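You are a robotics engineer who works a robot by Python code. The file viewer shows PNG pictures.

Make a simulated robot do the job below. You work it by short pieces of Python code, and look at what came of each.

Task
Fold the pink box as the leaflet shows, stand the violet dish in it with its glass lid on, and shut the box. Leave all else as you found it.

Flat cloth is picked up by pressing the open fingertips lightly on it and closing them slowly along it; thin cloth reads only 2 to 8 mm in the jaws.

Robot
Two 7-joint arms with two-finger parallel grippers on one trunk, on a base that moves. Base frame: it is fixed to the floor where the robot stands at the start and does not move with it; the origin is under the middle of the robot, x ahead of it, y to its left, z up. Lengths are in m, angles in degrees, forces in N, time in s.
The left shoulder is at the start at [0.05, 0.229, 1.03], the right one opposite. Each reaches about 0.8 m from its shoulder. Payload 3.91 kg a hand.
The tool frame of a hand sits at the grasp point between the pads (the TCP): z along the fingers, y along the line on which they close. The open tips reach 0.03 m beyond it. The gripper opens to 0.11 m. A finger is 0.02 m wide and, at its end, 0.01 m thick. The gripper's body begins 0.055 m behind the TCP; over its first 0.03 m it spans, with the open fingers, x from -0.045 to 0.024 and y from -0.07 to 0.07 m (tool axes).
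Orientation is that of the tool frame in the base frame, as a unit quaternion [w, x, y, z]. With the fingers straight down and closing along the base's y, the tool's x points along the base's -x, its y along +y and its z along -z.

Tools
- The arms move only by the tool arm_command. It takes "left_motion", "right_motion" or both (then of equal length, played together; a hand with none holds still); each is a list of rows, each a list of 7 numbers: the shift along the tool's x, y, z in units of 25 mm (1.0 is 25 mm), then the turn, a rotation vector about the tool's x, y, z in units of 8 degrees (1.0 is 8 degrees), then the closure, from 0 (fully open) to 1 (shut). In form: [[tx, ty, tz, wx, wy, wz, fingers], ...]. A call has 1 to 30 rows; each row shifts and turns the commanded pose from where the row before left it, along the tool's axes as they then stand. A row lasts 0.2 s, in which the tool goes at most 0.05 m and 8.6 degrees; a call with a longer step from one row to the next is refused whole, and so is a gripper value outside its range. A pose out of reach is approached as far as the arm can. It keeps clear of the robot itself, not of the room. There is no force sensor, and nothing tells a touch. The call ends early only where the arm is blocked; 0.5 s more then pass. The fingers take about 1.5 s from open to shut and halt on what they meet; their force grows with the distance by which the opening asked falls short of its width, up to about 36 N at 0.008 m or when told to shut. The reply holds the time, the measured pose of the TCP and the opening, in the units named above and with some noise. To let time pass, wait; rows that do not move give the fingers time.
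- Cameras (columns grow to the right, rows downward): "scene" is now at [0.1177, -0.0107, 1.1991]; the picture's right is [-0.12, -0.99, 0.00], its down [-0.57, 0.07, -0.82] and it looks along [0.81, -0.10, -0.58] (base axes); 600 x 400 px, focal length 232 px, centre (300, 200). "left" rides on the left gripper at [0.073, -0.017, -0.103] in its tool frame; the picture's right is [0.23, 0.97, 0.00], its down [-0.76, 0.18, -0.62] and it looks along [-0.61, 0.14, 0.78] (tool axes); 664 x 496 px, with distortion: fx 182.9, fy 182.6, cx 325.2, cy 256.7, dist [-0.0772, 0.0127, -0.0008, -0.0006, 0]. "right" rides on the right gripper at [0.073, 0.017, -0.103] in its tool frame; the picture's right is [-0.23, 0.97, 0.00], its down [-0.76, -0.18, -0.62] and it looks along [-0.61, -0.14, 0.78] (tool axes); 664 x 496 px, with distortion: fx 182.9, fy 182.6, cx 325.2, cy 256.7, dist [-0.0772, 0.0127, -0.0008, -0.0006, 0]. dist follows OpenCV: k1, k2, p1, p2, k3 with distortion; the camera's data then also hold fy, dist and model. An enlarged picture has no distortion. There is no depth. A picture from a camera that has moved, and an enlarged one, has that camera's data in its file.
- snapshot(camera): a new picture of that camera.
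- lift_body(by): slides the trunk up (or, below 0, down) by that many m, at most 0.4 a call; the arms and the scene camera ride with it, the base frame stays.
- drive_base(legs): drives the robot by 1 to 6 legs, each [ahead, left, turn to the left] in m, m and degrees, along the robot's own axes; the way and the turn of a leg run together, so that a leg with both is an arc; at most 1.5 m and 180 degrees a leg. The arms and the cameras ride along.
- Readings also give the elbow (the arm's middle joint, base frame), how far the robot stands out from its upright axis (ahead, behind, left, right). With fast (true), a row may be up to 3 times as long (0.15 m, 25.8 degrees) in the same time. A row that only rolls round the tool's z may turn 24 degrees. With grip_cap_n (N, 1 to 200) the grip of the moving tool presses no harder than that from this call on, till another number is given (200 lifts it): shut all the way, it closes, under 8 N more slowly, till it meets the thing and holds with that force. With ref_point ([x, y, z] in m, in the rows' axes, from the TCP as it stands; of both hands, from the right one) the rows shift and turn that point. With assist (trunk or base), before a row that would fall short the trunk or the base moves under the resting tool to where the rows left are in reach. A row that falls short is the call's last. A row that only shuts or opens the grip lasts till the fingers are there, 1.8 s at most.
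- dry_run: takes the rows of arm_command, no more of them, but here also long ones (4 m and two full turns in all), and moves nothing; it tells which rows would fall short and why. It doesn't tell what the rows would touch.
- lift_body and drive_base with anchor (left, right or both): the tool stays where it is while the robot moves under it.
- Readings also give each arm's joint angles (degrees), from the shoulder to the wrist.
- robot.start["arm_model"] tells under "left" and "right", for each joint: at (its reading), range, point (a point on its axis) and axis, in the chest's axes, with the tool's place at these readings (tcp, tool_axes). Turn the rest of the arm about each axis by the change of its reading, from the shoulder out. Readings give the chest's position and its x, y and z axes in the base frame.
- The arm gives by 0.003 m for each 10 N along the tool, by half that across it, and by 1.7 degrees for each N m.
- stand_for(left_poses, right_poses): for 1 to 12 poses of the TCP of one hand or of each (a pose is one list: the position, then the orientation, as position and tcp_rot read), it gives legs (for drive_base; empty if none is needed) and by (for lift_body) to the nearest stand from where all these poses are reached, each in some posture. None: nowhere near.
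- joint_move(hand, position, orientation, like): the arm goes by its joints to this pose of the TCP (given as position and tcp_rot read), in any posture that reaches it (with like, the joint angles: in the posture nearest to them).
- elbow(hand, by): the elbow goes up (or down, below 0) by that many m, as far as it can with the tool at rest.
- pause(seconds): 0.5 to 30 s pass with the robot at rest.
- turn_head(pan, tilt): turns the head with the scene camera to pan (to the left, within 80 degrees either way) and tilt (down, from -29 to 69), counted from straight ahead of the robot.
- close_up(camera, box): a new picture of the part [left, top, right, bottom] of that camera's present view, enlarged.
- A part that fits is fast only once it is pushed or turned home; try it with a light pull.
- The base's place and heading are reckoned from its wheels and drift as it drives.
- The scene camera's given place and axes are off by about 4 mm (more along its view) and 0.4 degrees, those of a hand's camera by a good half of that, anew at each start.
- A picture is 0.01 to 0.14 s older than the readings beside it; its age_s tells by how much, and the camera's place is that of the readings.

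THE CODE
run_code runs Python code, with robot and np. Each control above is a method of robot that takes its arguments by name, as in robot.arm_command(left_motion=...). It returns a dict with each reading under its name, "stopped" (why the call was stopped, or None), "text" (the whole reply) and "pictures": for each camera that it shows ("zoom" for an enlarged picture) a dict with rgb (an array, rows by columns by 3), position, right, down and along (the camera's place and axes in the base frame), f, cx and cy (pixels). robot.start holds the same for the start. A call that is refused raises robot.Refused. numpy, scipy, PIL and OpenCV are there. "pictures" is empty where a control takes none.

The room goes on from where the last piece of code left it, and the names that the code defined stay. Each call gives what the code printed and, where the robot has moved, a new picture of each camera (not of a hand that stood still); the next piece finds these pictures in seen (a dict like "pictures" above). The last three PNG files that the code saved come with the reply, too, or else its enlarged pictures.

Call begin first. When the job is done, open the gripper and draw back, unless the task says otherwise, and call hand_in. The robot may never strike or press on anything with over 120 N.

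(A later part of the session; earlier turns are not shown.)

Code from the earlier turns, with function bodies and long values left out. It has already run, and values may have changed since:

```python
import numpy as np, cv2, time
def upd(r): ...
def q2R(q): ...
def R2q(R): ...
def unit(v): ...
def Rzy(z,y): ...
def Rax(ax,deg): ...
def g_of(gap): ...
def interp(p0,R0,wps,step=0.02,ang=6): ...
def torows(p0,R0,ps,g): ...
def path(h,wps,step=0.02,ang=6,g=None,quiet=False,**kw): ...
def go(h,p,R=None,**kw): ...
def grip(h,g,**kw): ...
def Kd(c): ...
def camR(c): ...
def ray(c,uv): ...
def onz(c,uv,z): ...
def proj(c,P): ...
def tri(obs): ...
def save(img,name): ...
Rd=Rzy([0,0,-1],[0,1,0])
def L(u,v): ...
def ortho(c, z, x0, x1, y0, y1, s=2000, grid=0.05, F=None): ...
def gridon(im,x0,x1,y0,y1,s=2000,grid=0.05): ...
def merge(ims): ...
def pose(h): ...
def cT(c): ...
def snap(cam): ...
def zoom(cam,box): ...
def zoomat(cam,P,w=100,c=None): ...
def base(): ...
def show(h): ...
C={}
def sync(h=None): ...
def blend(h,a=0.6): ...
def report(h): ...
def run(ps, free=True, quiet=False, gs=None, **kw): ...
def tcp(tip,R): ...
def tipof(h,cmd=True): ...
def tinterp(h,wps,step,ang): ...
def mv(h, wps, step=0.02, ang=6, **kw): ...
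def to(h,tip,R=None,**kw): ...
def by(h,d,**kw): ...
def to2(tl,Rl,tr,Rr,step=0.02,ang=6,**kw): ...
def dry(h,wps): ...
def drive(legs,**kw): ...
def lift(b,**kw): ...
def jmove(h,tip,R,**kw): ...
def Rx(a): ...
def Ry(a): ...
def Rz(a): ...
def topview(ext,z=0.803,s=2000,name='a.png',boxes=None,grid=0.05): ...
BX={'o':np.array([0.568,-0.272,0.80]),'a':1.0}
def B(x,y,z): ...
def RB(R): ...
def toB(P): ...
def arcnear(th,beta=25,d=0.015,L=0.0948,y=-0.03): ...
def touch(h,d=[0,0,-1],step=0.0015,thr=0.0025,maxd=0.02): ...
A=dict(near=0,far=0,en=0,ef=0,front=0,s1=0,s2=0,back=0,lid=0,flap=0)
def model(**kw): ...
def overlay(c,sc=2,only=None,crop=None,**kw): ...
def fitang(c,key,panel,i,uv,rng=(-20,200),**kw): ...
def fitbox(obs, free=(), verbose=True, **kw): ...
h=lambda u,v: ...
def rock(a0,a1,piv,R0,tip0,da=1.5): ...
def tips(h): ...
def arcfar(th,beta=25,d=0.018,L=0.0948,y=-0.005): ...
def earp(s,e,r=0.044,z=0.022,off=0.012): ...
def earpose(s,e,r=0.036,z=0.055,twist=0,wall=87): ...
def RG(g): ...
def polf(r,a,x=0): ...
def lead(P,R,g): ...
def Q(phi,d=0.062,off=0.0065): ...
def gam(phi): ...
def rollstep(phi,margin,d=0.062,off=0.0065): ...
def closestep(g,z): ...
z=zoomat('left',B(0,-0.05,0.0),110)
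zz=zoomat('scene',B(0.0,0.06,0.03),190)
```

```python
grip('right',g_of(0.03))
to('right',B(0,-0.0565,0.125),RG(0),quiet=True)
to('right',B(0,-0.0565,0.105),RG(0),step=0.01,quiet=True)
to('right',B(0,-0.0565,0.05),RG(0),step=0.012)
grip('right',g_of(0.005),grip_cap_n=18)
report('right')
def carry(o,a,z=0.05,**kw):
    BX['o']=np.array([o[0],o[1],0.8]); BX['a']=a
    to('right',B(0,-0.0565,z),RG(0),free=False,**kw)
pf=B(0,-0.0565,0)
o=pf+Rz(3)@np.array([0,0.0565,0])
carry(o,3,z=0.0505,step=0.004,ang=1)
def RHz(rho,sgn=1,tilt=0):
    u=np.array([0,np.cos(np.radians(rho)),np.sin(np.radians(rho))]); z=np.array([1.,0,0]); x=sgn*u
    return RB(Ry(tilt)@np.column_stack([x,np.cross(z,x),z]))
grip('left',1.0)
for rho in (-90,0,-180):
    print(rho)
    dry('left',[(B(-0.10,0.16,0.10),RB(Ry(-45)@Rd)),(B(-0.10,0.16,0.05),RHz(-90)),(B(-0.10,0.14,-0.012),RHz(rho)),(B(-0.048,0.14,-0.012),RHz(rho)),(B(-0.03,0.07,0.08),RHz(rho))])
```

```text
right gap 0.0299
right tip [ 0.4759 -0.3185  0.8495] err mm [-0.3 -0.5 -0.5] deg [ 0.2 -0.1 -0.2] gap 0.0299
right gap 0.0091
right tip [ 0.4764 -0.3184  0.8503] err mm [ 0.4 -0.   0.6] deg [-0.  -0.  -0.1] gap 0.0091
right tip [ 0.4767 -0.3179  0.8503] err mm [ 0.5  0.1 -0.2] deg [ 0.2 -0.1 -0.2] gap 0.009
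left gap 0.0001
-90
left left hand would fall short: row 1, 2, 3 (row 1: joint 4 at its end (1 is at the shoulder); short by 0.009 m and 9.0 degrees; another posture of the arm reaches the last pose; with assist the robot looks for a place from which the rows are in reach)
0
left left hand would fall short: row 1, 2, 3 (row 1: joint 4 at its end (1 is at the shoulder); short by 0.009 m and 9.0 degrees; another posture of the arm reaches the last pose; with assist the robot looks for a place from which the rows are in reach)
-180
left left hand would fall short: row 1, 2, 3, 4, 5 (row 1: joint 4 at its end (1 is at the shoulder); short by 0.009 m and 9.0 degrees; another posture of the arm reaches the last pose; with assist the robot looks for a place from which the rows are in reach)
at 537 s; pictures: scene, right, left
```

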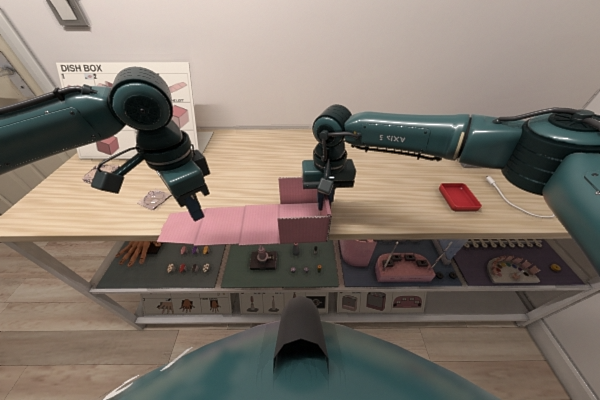

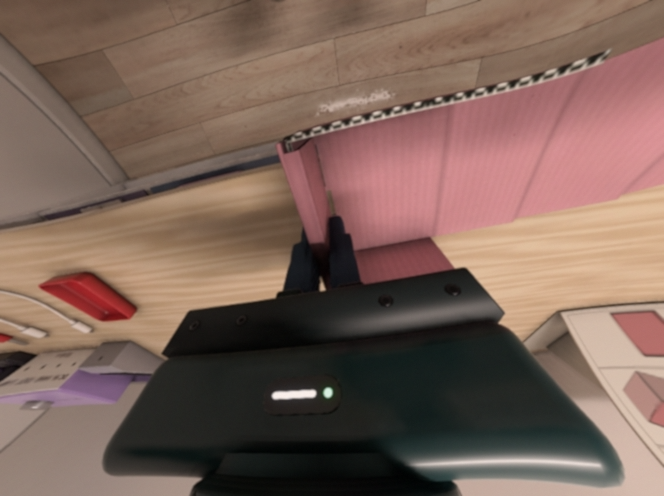

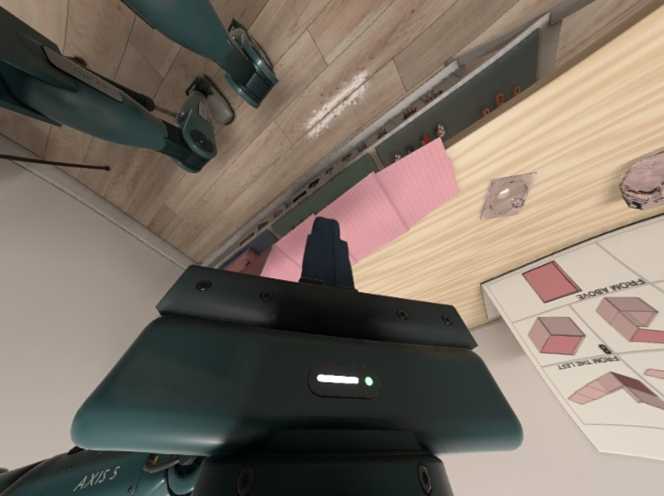

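```python
Rb=RB(Rz(-20)@Ry(-80)@Rd); print(Rb[:,2])
def barp(th,r=0.08,x=-0.05,off=0.0125):
    t=np.radians(th); return B(x,0.0595+r*np.cos(t)+off*np.sin(t),0.0015+r*np.sin(t)-off*np.cos(t))
w=[(B(-0.10,0.22,0.08),RB(Rz(-30)@Ry(-15)@Rd)),(B(-0.095,0.20,0.01),RB(Rz(-25)@Ry(-45)@Rd)),(B(-0.09,0.15,-0.018),Rb)]
dry('left',w+[(barp(t),Rb) for t in (-3,20,45,70,92)])
```

```text
[ 0.9418 -0.2879 -0.1736]
left every row is in reach
at 537 s; pictures: scene
```

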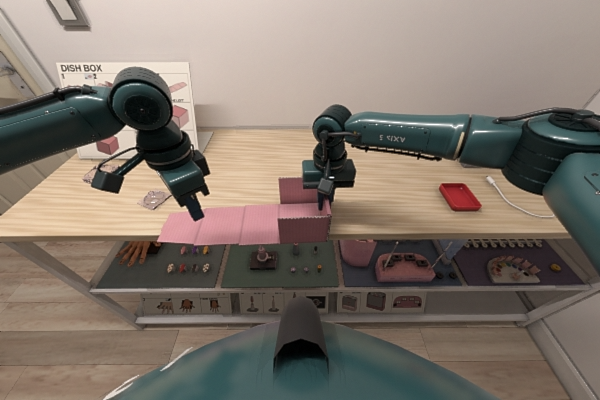

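```python
mv('left',w,step=0.015)
to('left',barp(-4,x=-0.075),Rb,step=0.008)
to('left',barp(-4),Rb,step=0.005,free=False)
show('left')
zz=zoomat('scene',B(0.0,0.08,0.03),190); save(overlay(zz),'a.png')
```

```text
left tip [ 0.3741 -0.1162  0.7812] err mm [-1.3  0.5 -0.7] deg [-0.2  0.3 -0.2] gap 0.0001
left tip [ 0.3905 -0.1277  0.7839] err mm [-0.4 -0.2  0.5] deg [-0.2  0.3 -0.2] gap 0.0001
left tip [ 0.4171 -0.127   0.7839] err mm [ 1.1 -0.8  0.3] deg [-0.1 -0.2 -0.2] gap 0.0001
left p [ 0.3889 -0.1182  0.789 ] z [ 0.9414 -0.2916 -0.1694] y [ 0.2957  0.9553 -0.0011] gap 0.0001 q [30.3, 51.2, -86.7, 116.7, -56.1, -56.1, 107.0] el [0.1249 0.1997 0.9348]
at 544 s; pictures: scene, left, a.png
```

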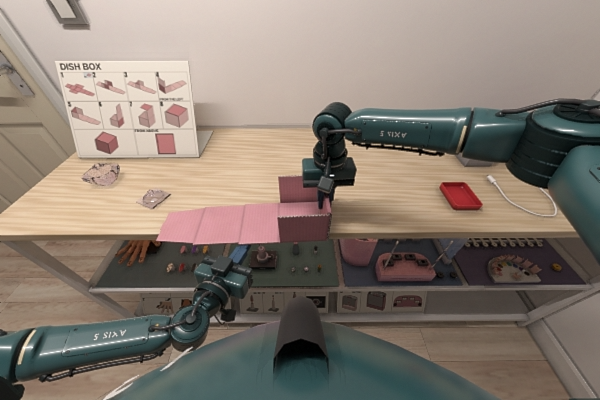

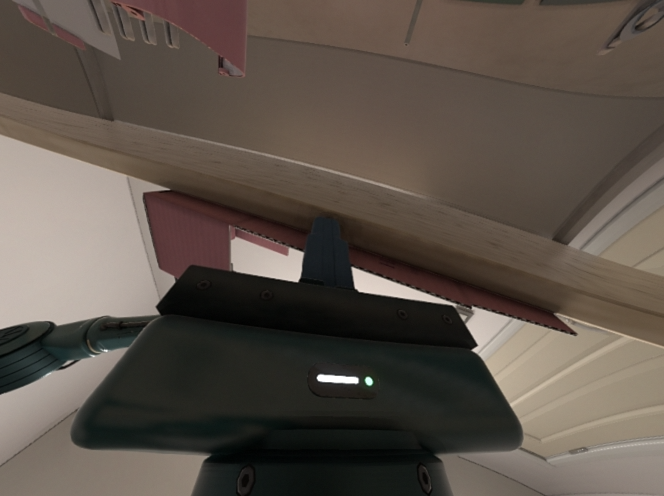

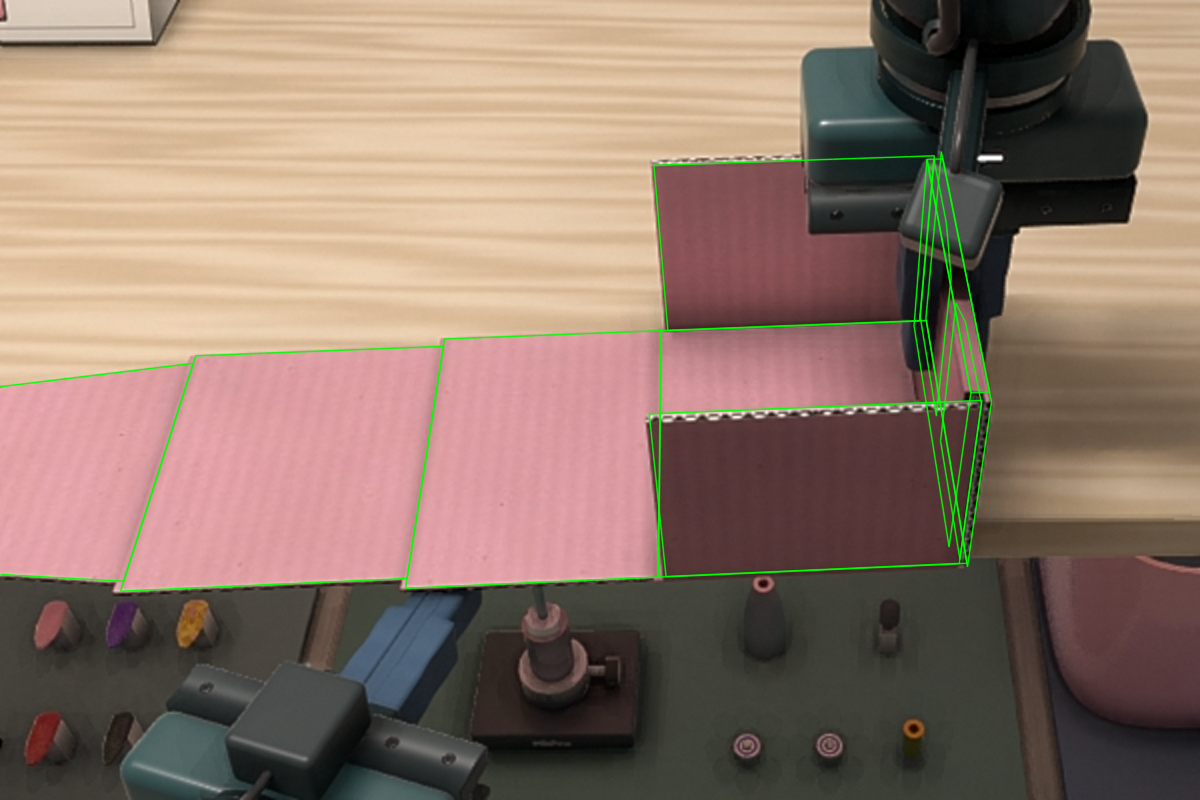

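```python
mv('left',[(barp(t,x=float(np.interp(t,[20,50],[-0.05,-0.042]))),Rb) for t in range(-1,87,3)],free=False)
report('right')
zz=zoomat('scene',B(0.0,0.04,0.12),250); save(overlay(zz,back=85),'a.png')
```

```text
left tip [ 0.4273 -0.1863  0.8785] err mm [ 0.2  0.2 -1.9] deg [-0.1 -0.1 -0. ] gap 0.0001
right tip [ 0.4755 -0.3174  0.8515] err mm [-0.6  0.5  1. ] deg [ 0.3 -0.   0.1] gap 0.0091
at 551 s; pictures: scene, left, a.png
```

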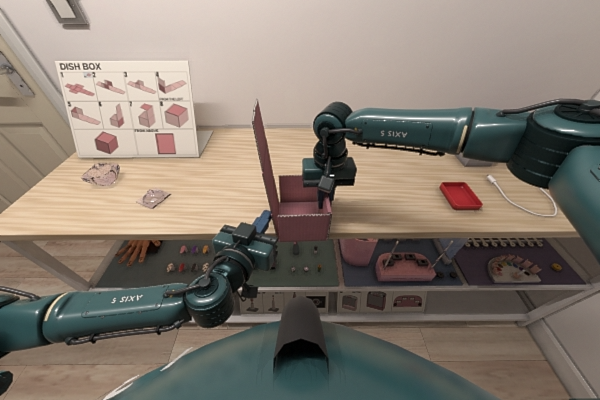

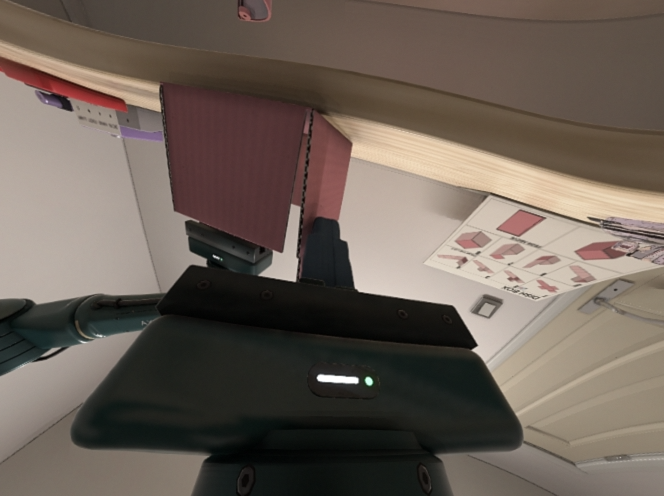

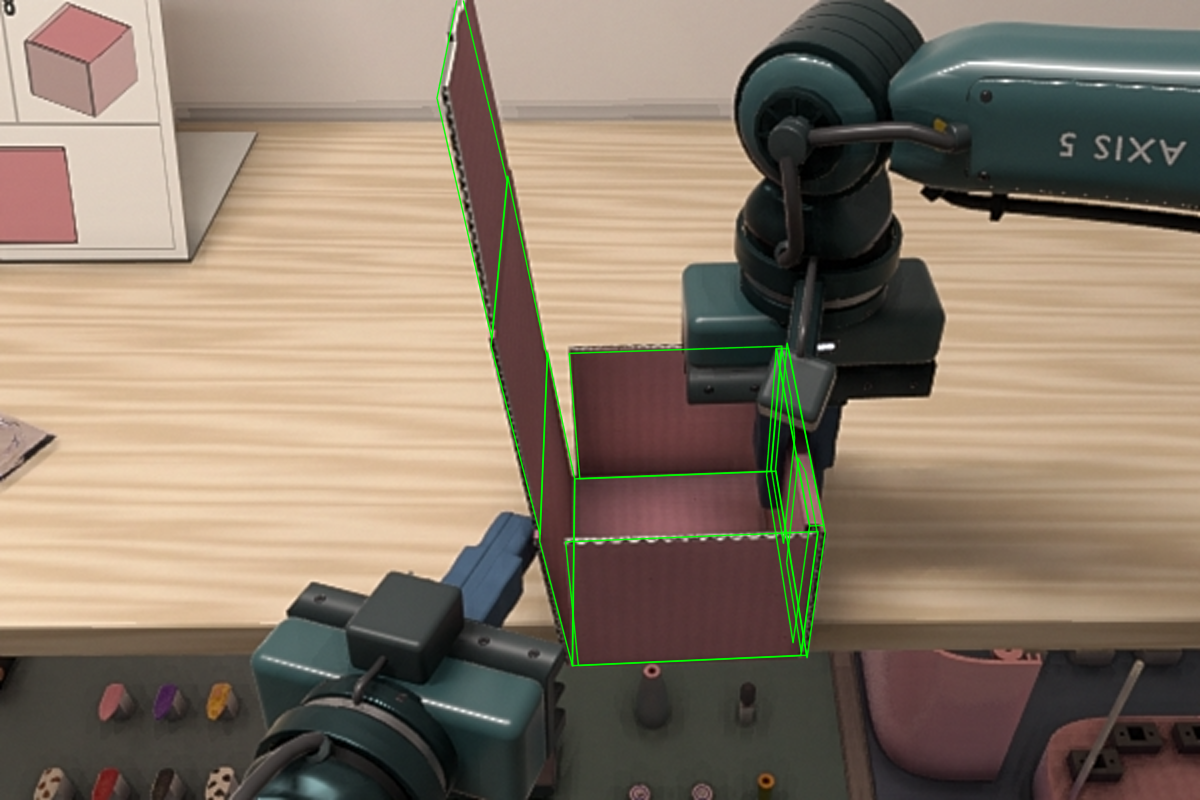

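```python
for t in (88,90,91.5,93):
    to('left',barp(t,x=-0.042),Rb,step=0.002,free=False,quiet=True)
    e=toB(pose('left')[0])-toB(C['left'][0]); print(t,np.round(e*1000,1))
    if e[1]>0.0018: break
report('right')
upd(robot.pause(seconds=15))
zz=zoomat('scene',B(0.0,0.04,0.12),250); save(overlay(zz,back=90),'a.png')
z=zoomat('left',B(-0.066,0.06,0.05),200); save(z['rgb'],'b.png')
```

```text
88 [ 0.3  0.7 -2.3]
90 [ 0.8  1.  -1.5]
91.5 [ 0.4  0.7 -0.2]
93 [ 0.3 -0.3 -1.5]
right tip [ 0.4756 -0.3174  0.8513] err mm [-0.6  0.5  0.8] deg [ 0.2 -0.1  0.1] gap 0.009
at 568 s; pictures: scene, left, a.png, b.png
```

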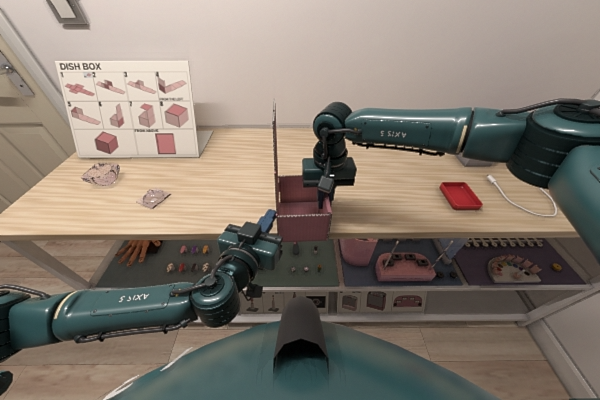

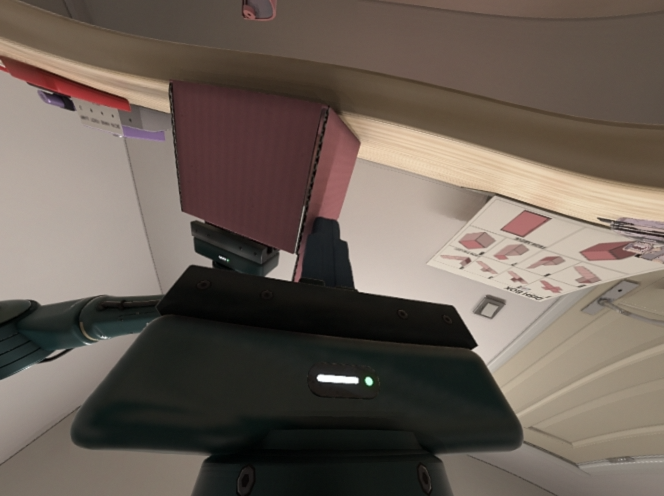

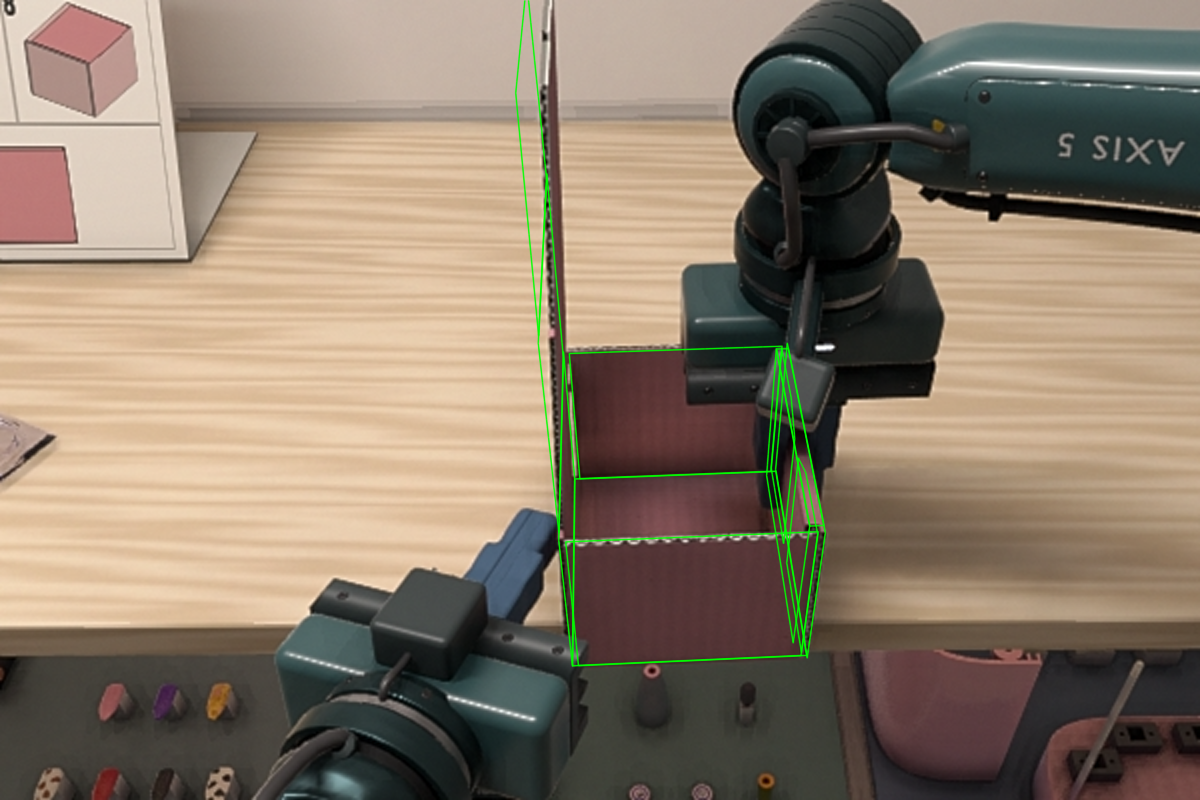

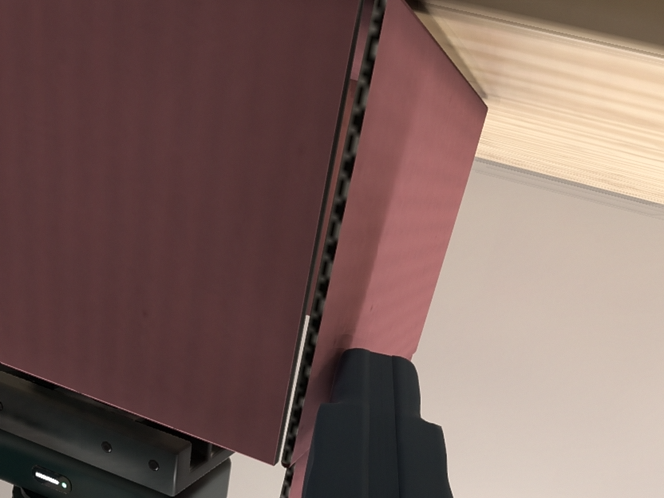

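```python
mv('left',[(barp(t,x=-0.042),Rb) for t in range(88,54,-4)],free=False,quiet=True)
to('left',B(-0.10,0.17,0.04),Rb,step=0.012,quiet=True)
zz=zoomat('scene',B(0.0,0.06,0.12),250); save(overlay(zz,back=67),'a.png')
mv('left',[(B(-0.115,0.24,0.03),RB(Rz(-25)@Ry(-45)@Rd)),(B(-0.125,0.30,0.09),RB(Rz(-20)@Ry(-10)@Rd)),([0.34,0.08,0.92],Rd)],step=0.02)
carry([0.53,-0.27],0,z=0.051,step=0.005,ang=1)
show('left'); show('right')
```

```text
left tip [0.3391 0.0796 0.922 ] err mm [-0.8 -0.6  2. ] deg [0.4 0.1 0.1] gap 0.0001
right tip [ 0.5308 -0.3259  0.8501] err mm [ 0.9  0.6 -0.9] deg [ 0.1  0.1 -0. ] gap 0.009
left p [0.3392 0.0792 0.9519] z [ 0.0003  0.004  -1.    ] y [-0.0012  1.      0.004 ] gap 0.0001 q [76.9, 76.2, -70.4, 120.1, 90.5, -97.6, 43.6] el [0.1098 0.2726 1.1047]
right p [ 0.5309 -0.3259  0.8801] z [-0.0018  0.0022 -1.    ] y [0.0008 1.     0.0022] gap 0.009 q [90.1, 13.6, -99.7, 63.3, -85.3, 81.3, -130.6] el [ 0.3205 -0.5392  1.1129]
at 579 s; pictures: scene, right, left, a.png
```

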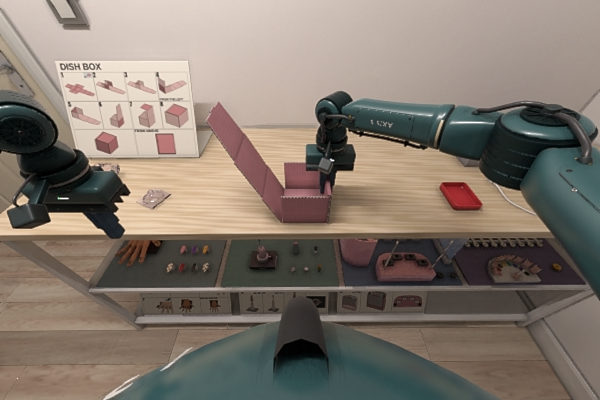

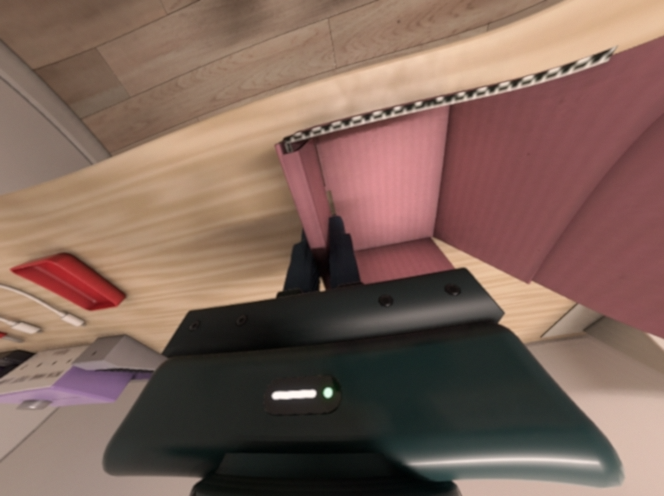

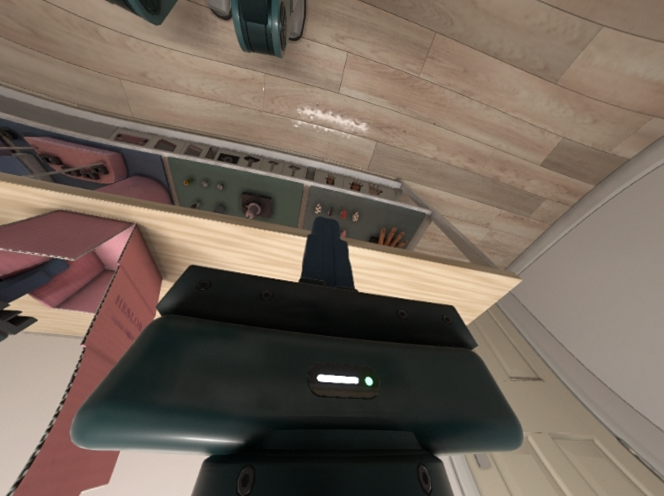

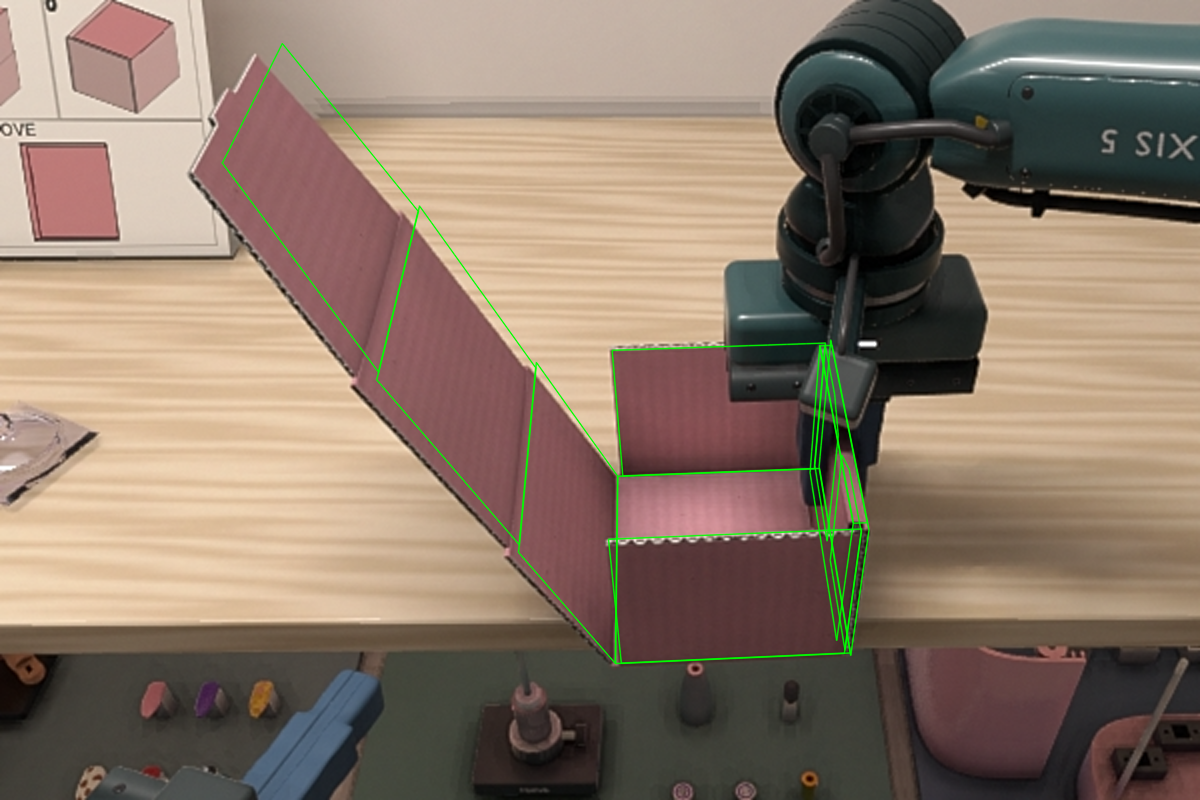

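```python
A['back']=65
def boxpath(o1,a1,z=0.054,n=20):
    o0=BX['o'].copy(); a0=BX['a']; w=[]
    for i in range(1,n+1):
        BX['o']=o0+(np.array([o1[0],o1[1],0.8])-o0)*i/n; BX['a']=a0+(a1-a0)*i/n
        w.append((B(0,-0.0565,z),RG(0)))
    BX['o']=o0; BX['a']=a0; return w
w=boxpath([0.53,-0.27],-90)
dry('right',w[::4]+[w[-1]])
by('right',[0,0,0.003],free=False,quiet=True)
mv('right',w,free=False); BX['a']=-90
show('right')
```

```text
right every row is in reach
right tip [ 0.4737 -0.27    0.8536] err mm [ 0.2  0.  -0.4] deg [0. 0. 0.] gap 0.009
right p [ 0.4737 -0.27    0.8836] z [ 0.  0. -1.] y [1.     0.0003 0.    ] gap 0.009 q [91.7, 11.2, -100.7, 75.4, -85.8, 80.6, -26.6] el [ 0.3223 -0.5257  1.1241]
at 584 s; pictures: scene, right
```

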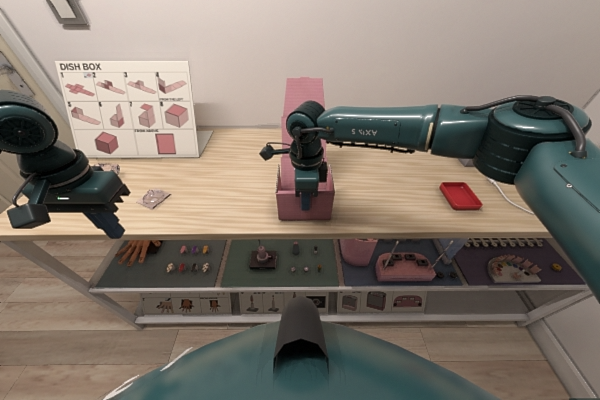

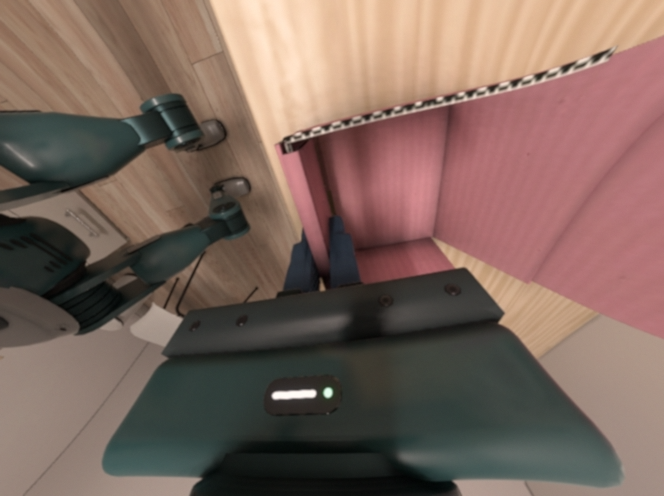

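```python
by('right',[0.02,0,0.003],step=0.005,free=False,quiet=True)
drive([[0,0.17,0]])
t=tipof('right'); R=C['right'][1]; print(t)
yaw=np.degrees(np.arctan2(R[1,1],R[0,1]))-90
BX['a']=yaw; BX['o']=np.array([t[0],t[1],0.8])+Rz(yaw)@np.array([0,0.0565,0]); print(BX)
to('right',B(0,-0.0565,0.0495),RG(0),step=0.002,free=False)
grip('right',g_of(0.03),grip_cap_n=200)
to('right',B(0,-0.0565,0.13),RG(0),step=0.012,quiet=True)
to('right',[0.38,-0.42,0.95],Rd,ang=8,quiet=True)
to('left',[0.33,0.36,0.98],Rd,quiet=True)
drive([[0.15,0.05,0]])
lift(0.04)
upd(robot.turn_head(pan=15,tilt=45))
```

```text
base [-0.0309 -0.0878 -0.3   ]
[ 0.4939 -0.1007  0.8569]
{'o': array([ 0.5504, -0.1008,  0.8   ]), 'a': np.float64(-90.14505478804055)}
right tip [ 0.4939 -0.1016  0.8501] err mm [-0.1 -0.9  0.6] deg [-0.1 -0.1  0. ] gap 0.009
right gap 0.0301
base [ 0.1151 -0.0386 -0.3   ]
chest [0.1199, -0.02, 1.1524]
at 600 s; pictures: scene, right, left
```

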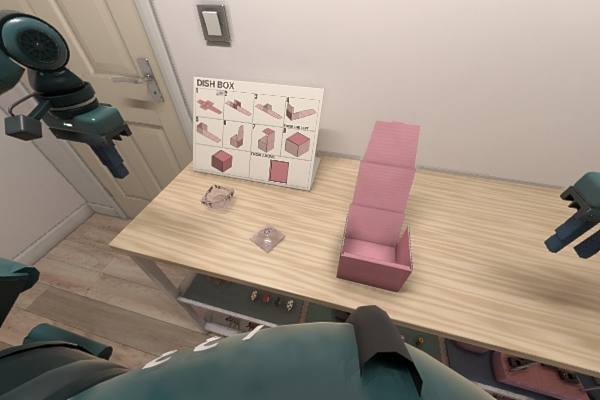

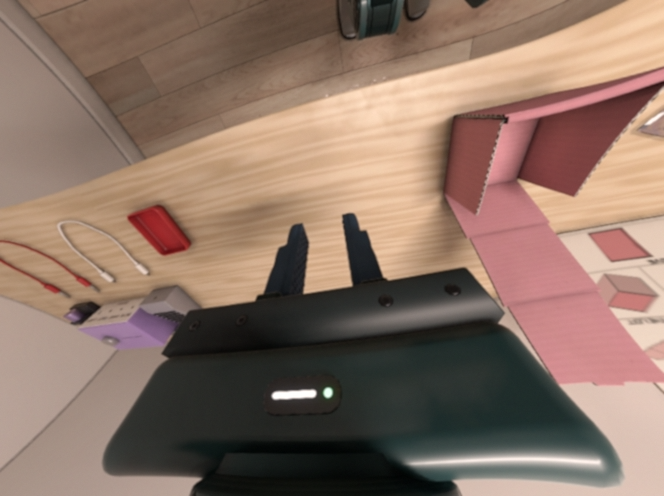

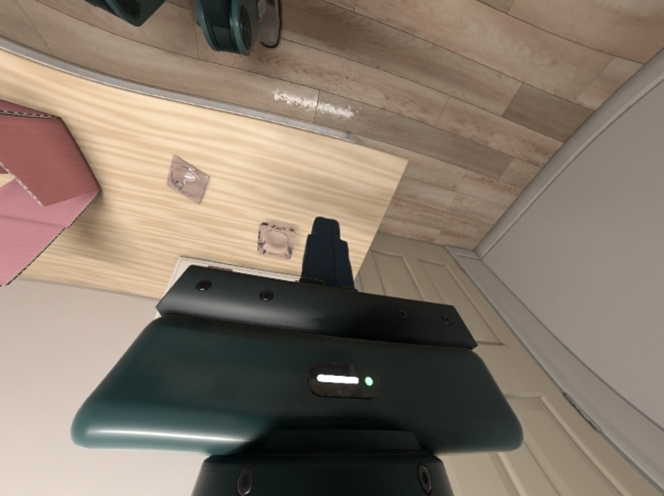

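```python
d1=zoomat('scene',[0.65,0.34,0.82],80); l1=zoomat('scene',[0.558,0.155,0.81],80)
d2=zoomat('left',[0.65,0.34,0.82],100); l2=zoomat('left',[0.558,0.155,0.81],100)
def big(c,s=1.5): return cv2.resize(c['rgb'],None,fx=s,fy=s,interpolation=cv2.INTER_CUBIC)
save(np.hstack([d1['rgb'],l1['rgb']]),'a.png'); save(np.hstack([d2['rgb'],l2['rgb']]),'b.png')
```

```text
at 600 s; pictures: a.png, b.png
```

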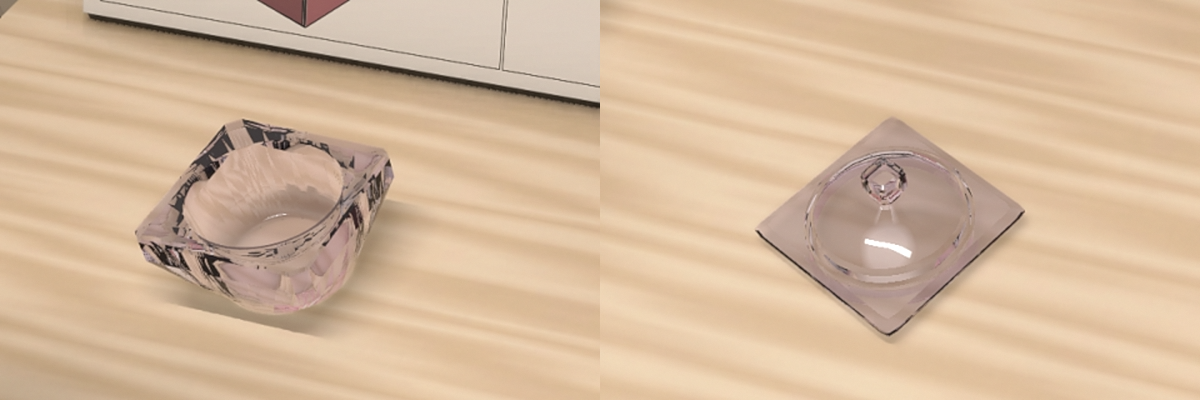

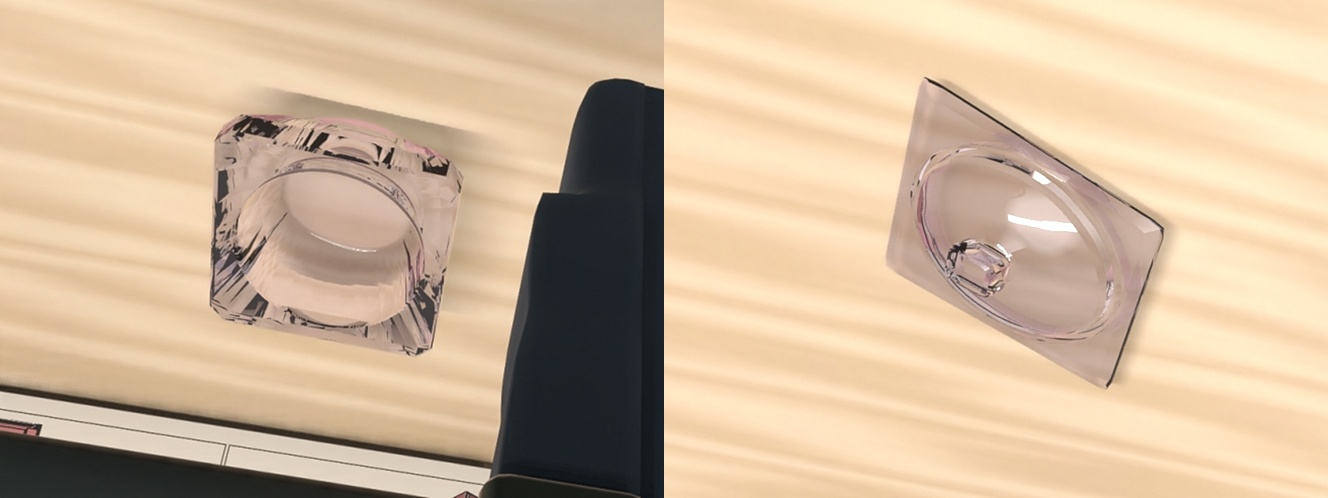

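```python
D=[tri([(d1,a),(d2,b)]) for a,b in (((235,120),(428,352)),((388,151),(215,312)),((137,235),(456,172)))]
Lc=[tri([(l1,a),(l2,b)]) for a,b in (((293,116),(444,386)),((156,231),(500,228)),((287,335),(261,78)),((424,211),(223,265)))]
for x in D+Lc: print(x)
print('knob',tri([(l1,(284,180)),(l2,(316,268))]))
print('lid centre',np.mean([p for p,_ in Lc],0))
# lower side views with the left hand camera
to('left',[0.54,0.27,0.90],Rd)
d3=zoomat('left',[0.65,0.34,0.82],150); l3=zoomat('left',[0.558,0.155,0.81],170)
save(np.hstack([d3['rgb'],l3['rgb']]),'b.png')
```

```text
(array([0.6707, 0.3751, 0.8385]), [0.4, 0.4])
(array([0.6675, 0.305 , 0.8409]), [0.5, 0.5])
(array([0.5986, 0.3753, 0.8402]), [1.0, 1.0])
(array([0.5974, 0.1739, 0.8045]), [0.6, 0.6])
(array([0.5375, 0.202 , 0.8042]), [1.3, 1.3])
(array([0.5093, 0.1425, 0.8054]), [1.4, 1.4])
(array([0.5693, 0.1139, 0.8051]), [1.3, 1.3])
knob (array([0.5538, 0.1583, 0.8271]), [0.9, 0.9])
lid centre [0.5534 0.158  0.8048]
left tip [0.5384 0.2708 0.899 ] err mm [-1.7  0.7 -1. ] deg [ 0.1 -0.1  0.2] gap 0.0001
at 603 s; pictures: scene, left, b.png
```

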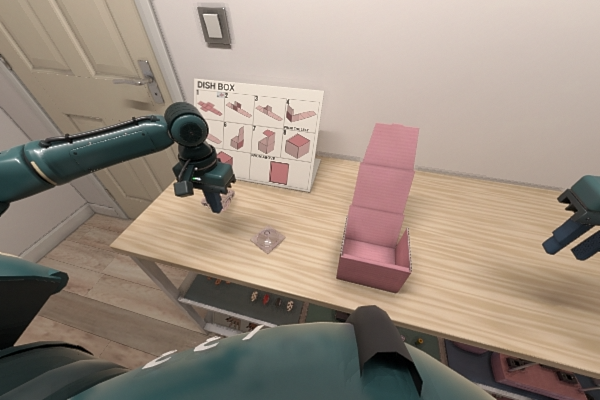

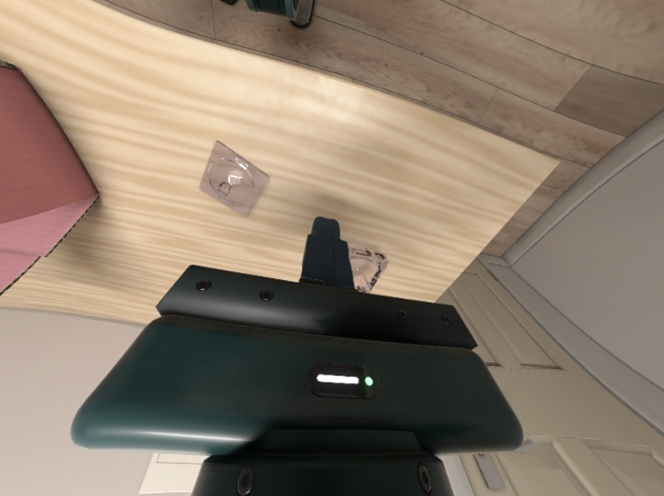

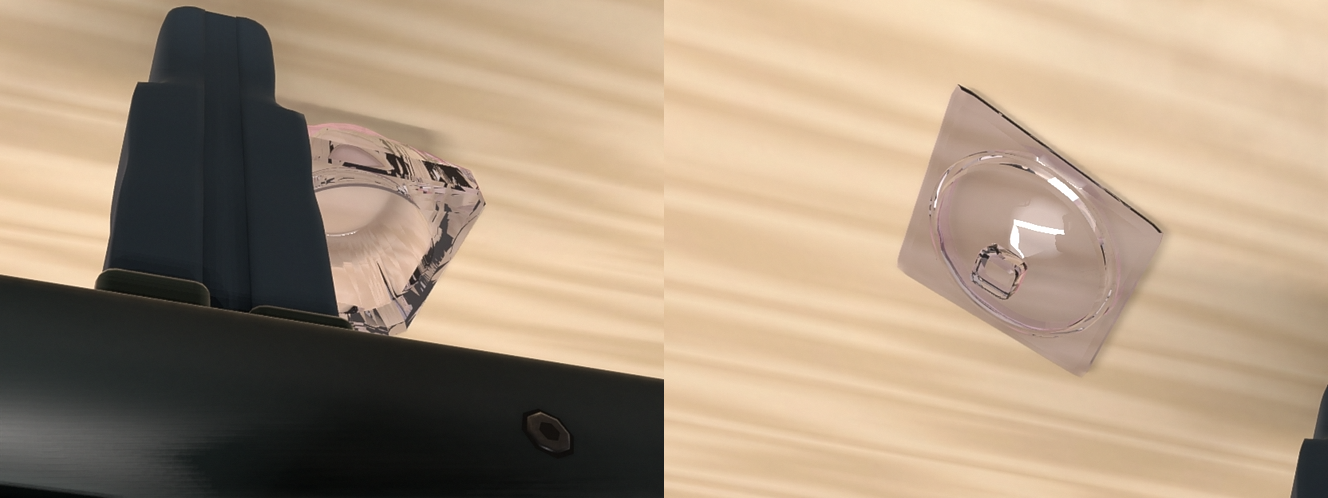

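```python
grip('left',0.0)
Rs=Ry(-40)@Rd
dry('left',[([0.56,0.33,0.87],Rs),([0.565,0.34,0.83],Rs),([0.54,0.25,0.86],Rs),([0.525,0.158,0.85],Rs)])
```

```text
left gap 0.1101
left every row is in reach
at 605 s; pictures: scene, left
```

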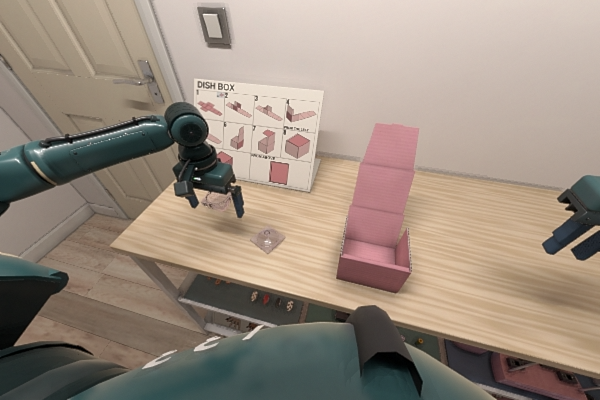

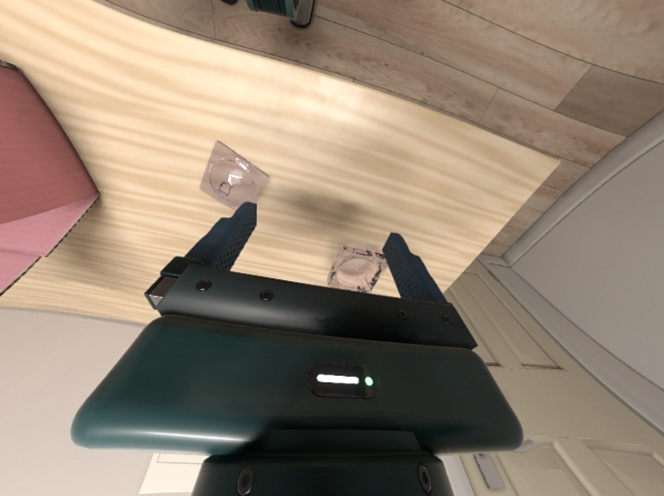

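```python
to('left',[0.56,0.33,0.87],Rs,quiet=True); to('left',[0.56,0.345,0.82],Rs,step=0.012)
d4=zoomat('left',[0.633,0.34,0.82],120)
to('left',[0.53,0.30,0.86],Rs,quiet=True); to('left',[0.505,0.16,0.85],Rs,quiet=True); to('left',[0.505,0.16,0.825],Rs,step=0.012)
l4=zoomat('left',[0.553,0.158,0.815],120)
def vortho(c,x,y0,y1,z0,z1,s=5000):
    H=int((z1-z0)*s);W=int((y1-y0)*s); Z,Y=np.meshgrid(z1-np.arange(H)/s,y1-np.arange(W)/s,indexing='ij')
    uv=proj(c,np.stack([np.full_like(Y,x),Y,Z],-1).reshape(-1,3)).reshape(H,W,2).astype(np.float32)
    return gridon(cv2.remap(c['rgb'],uv[...,0],uv[...,1],cv2.INTER_CUBIC),z0,z1,y0,y1,s,0.01)
save(np.hstack([vortho(d4,0.633,0.28,0.40,0.78,0.87),vortho(l4,0.5535,0.10,0.22,0.78,0.87)]),'a.png')
e=(0.585,0.685,0.29,0.39)
save(np.hstack([gridon(ortho(c,0.84,*e,s=5000),*e,s=5000,grid=0.01) for c in (d1,d2)]),'b.png')
e=(0.50,0.60,0.11,0.21)
save(np.hstack([gridon(ortho(c,0.805,*e,s=5000),*e,s=5000,grid=0.01) for c in (l1,l3)]),'c.png')
```

```text
left tip [0.5591 0.3445 0.8209] err mm [-1.  -0.3  0.8] deg [-0.  -0.2 -0.4] gap 0.1101
left tip [0.5068 0.161  0.8258] err mm [1.9 0.9 0.9] deg [0.2 0.3 0.3] gap 0.1101
at 612 s; pictures: scene, left, a.png, b.png, c.png
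```

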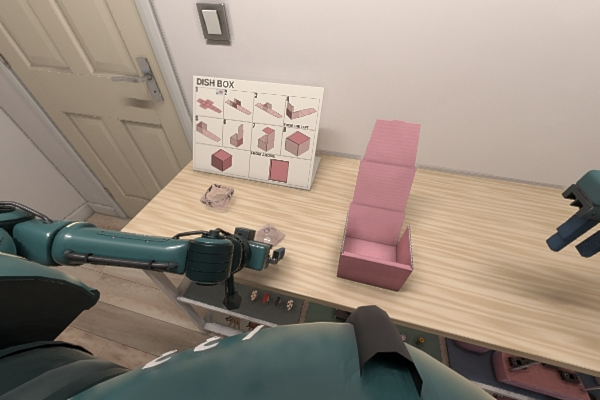

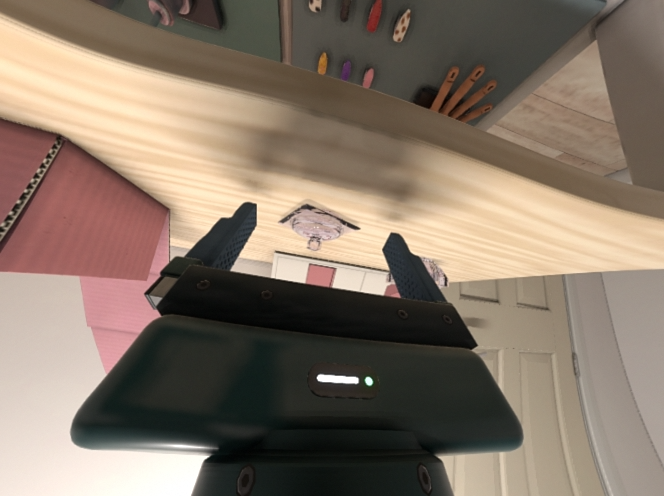

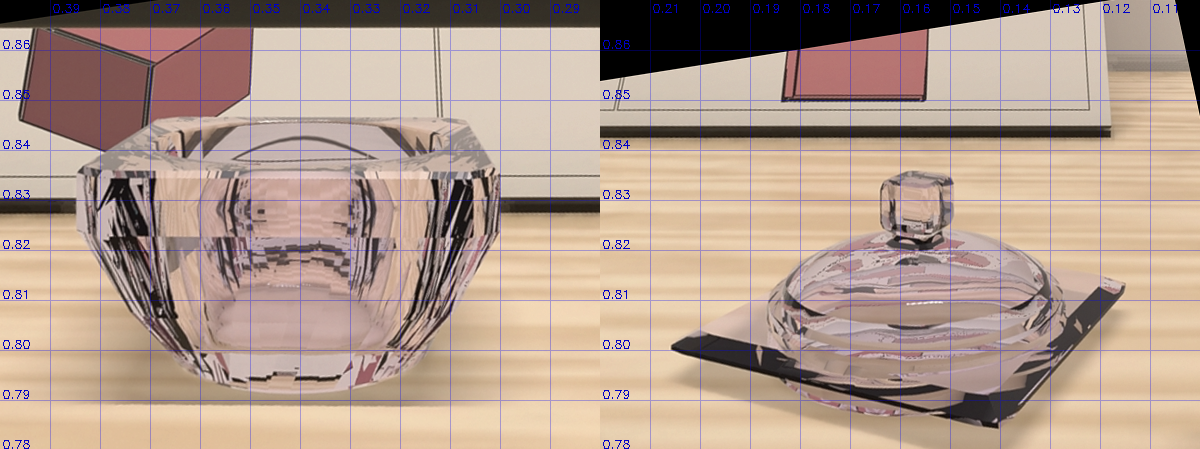

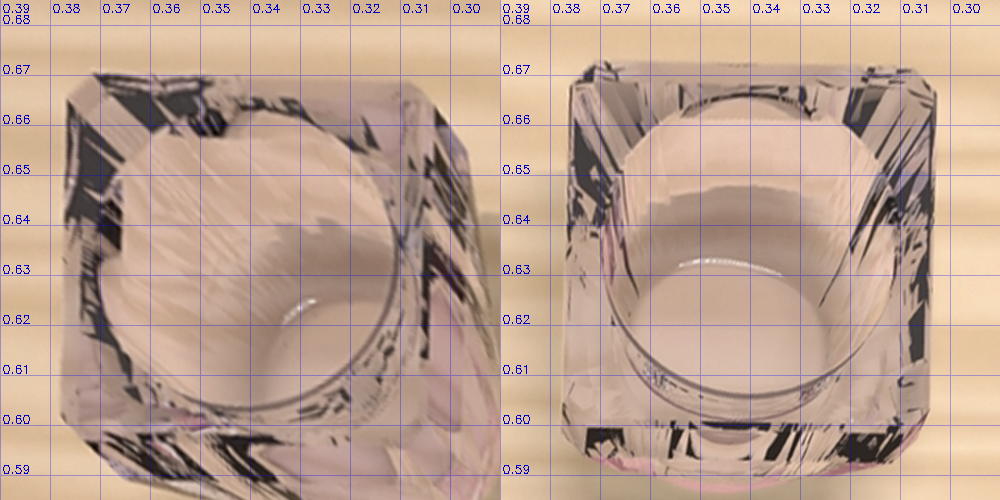

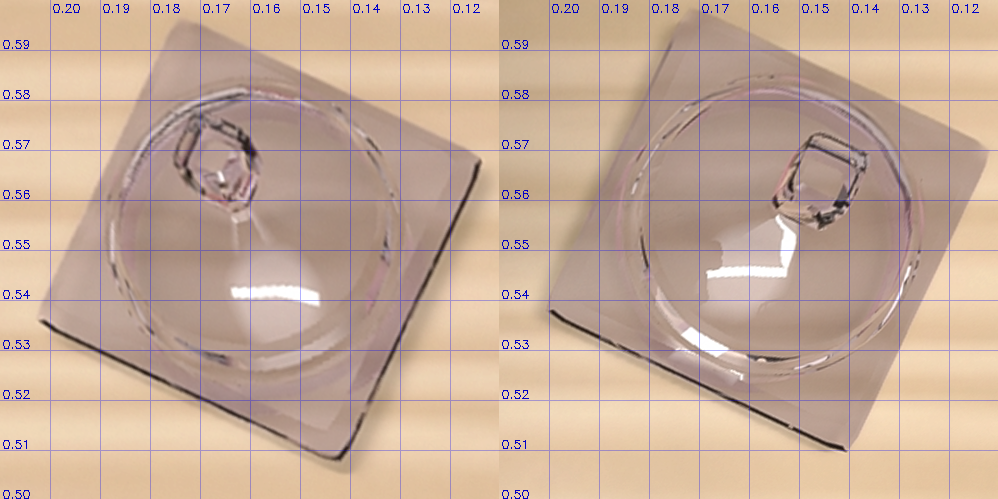

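```python
to('left',[0.51,0.16,0.87],Rs,quiet=True)
RK=Rz(-25)@Rd
to('left',[0.554,0.157,0.875],RK,quiet=True)
grip('left',g_of(0.035))
to('left',[0.554,0.157,0.845],RK,step=0.01)
to('left',[0.554,0.157,0.8235],RK,step=0.005)
z=zoomat('left',[0.554,0.157,0.822],130); z2=zoomat('scene',[0.554,0.157,0.83],100)
```

```text
left gap 0.0345
left tip [0.5534 0.1564 0.8459] err mm [-0.7 -0.6  0.9] deg [-0.1 -0.2 -0.2] gap 0.0345
left tip [0.5546 0.1564 0.8234] err mm [ 0.5 -0.7 -0.1] deg [ 0.2 -0.2 -0.1] gap 0.0345
at 620 s; pictures: scene, left, 602_zoom.png, 604_zoom.png
```

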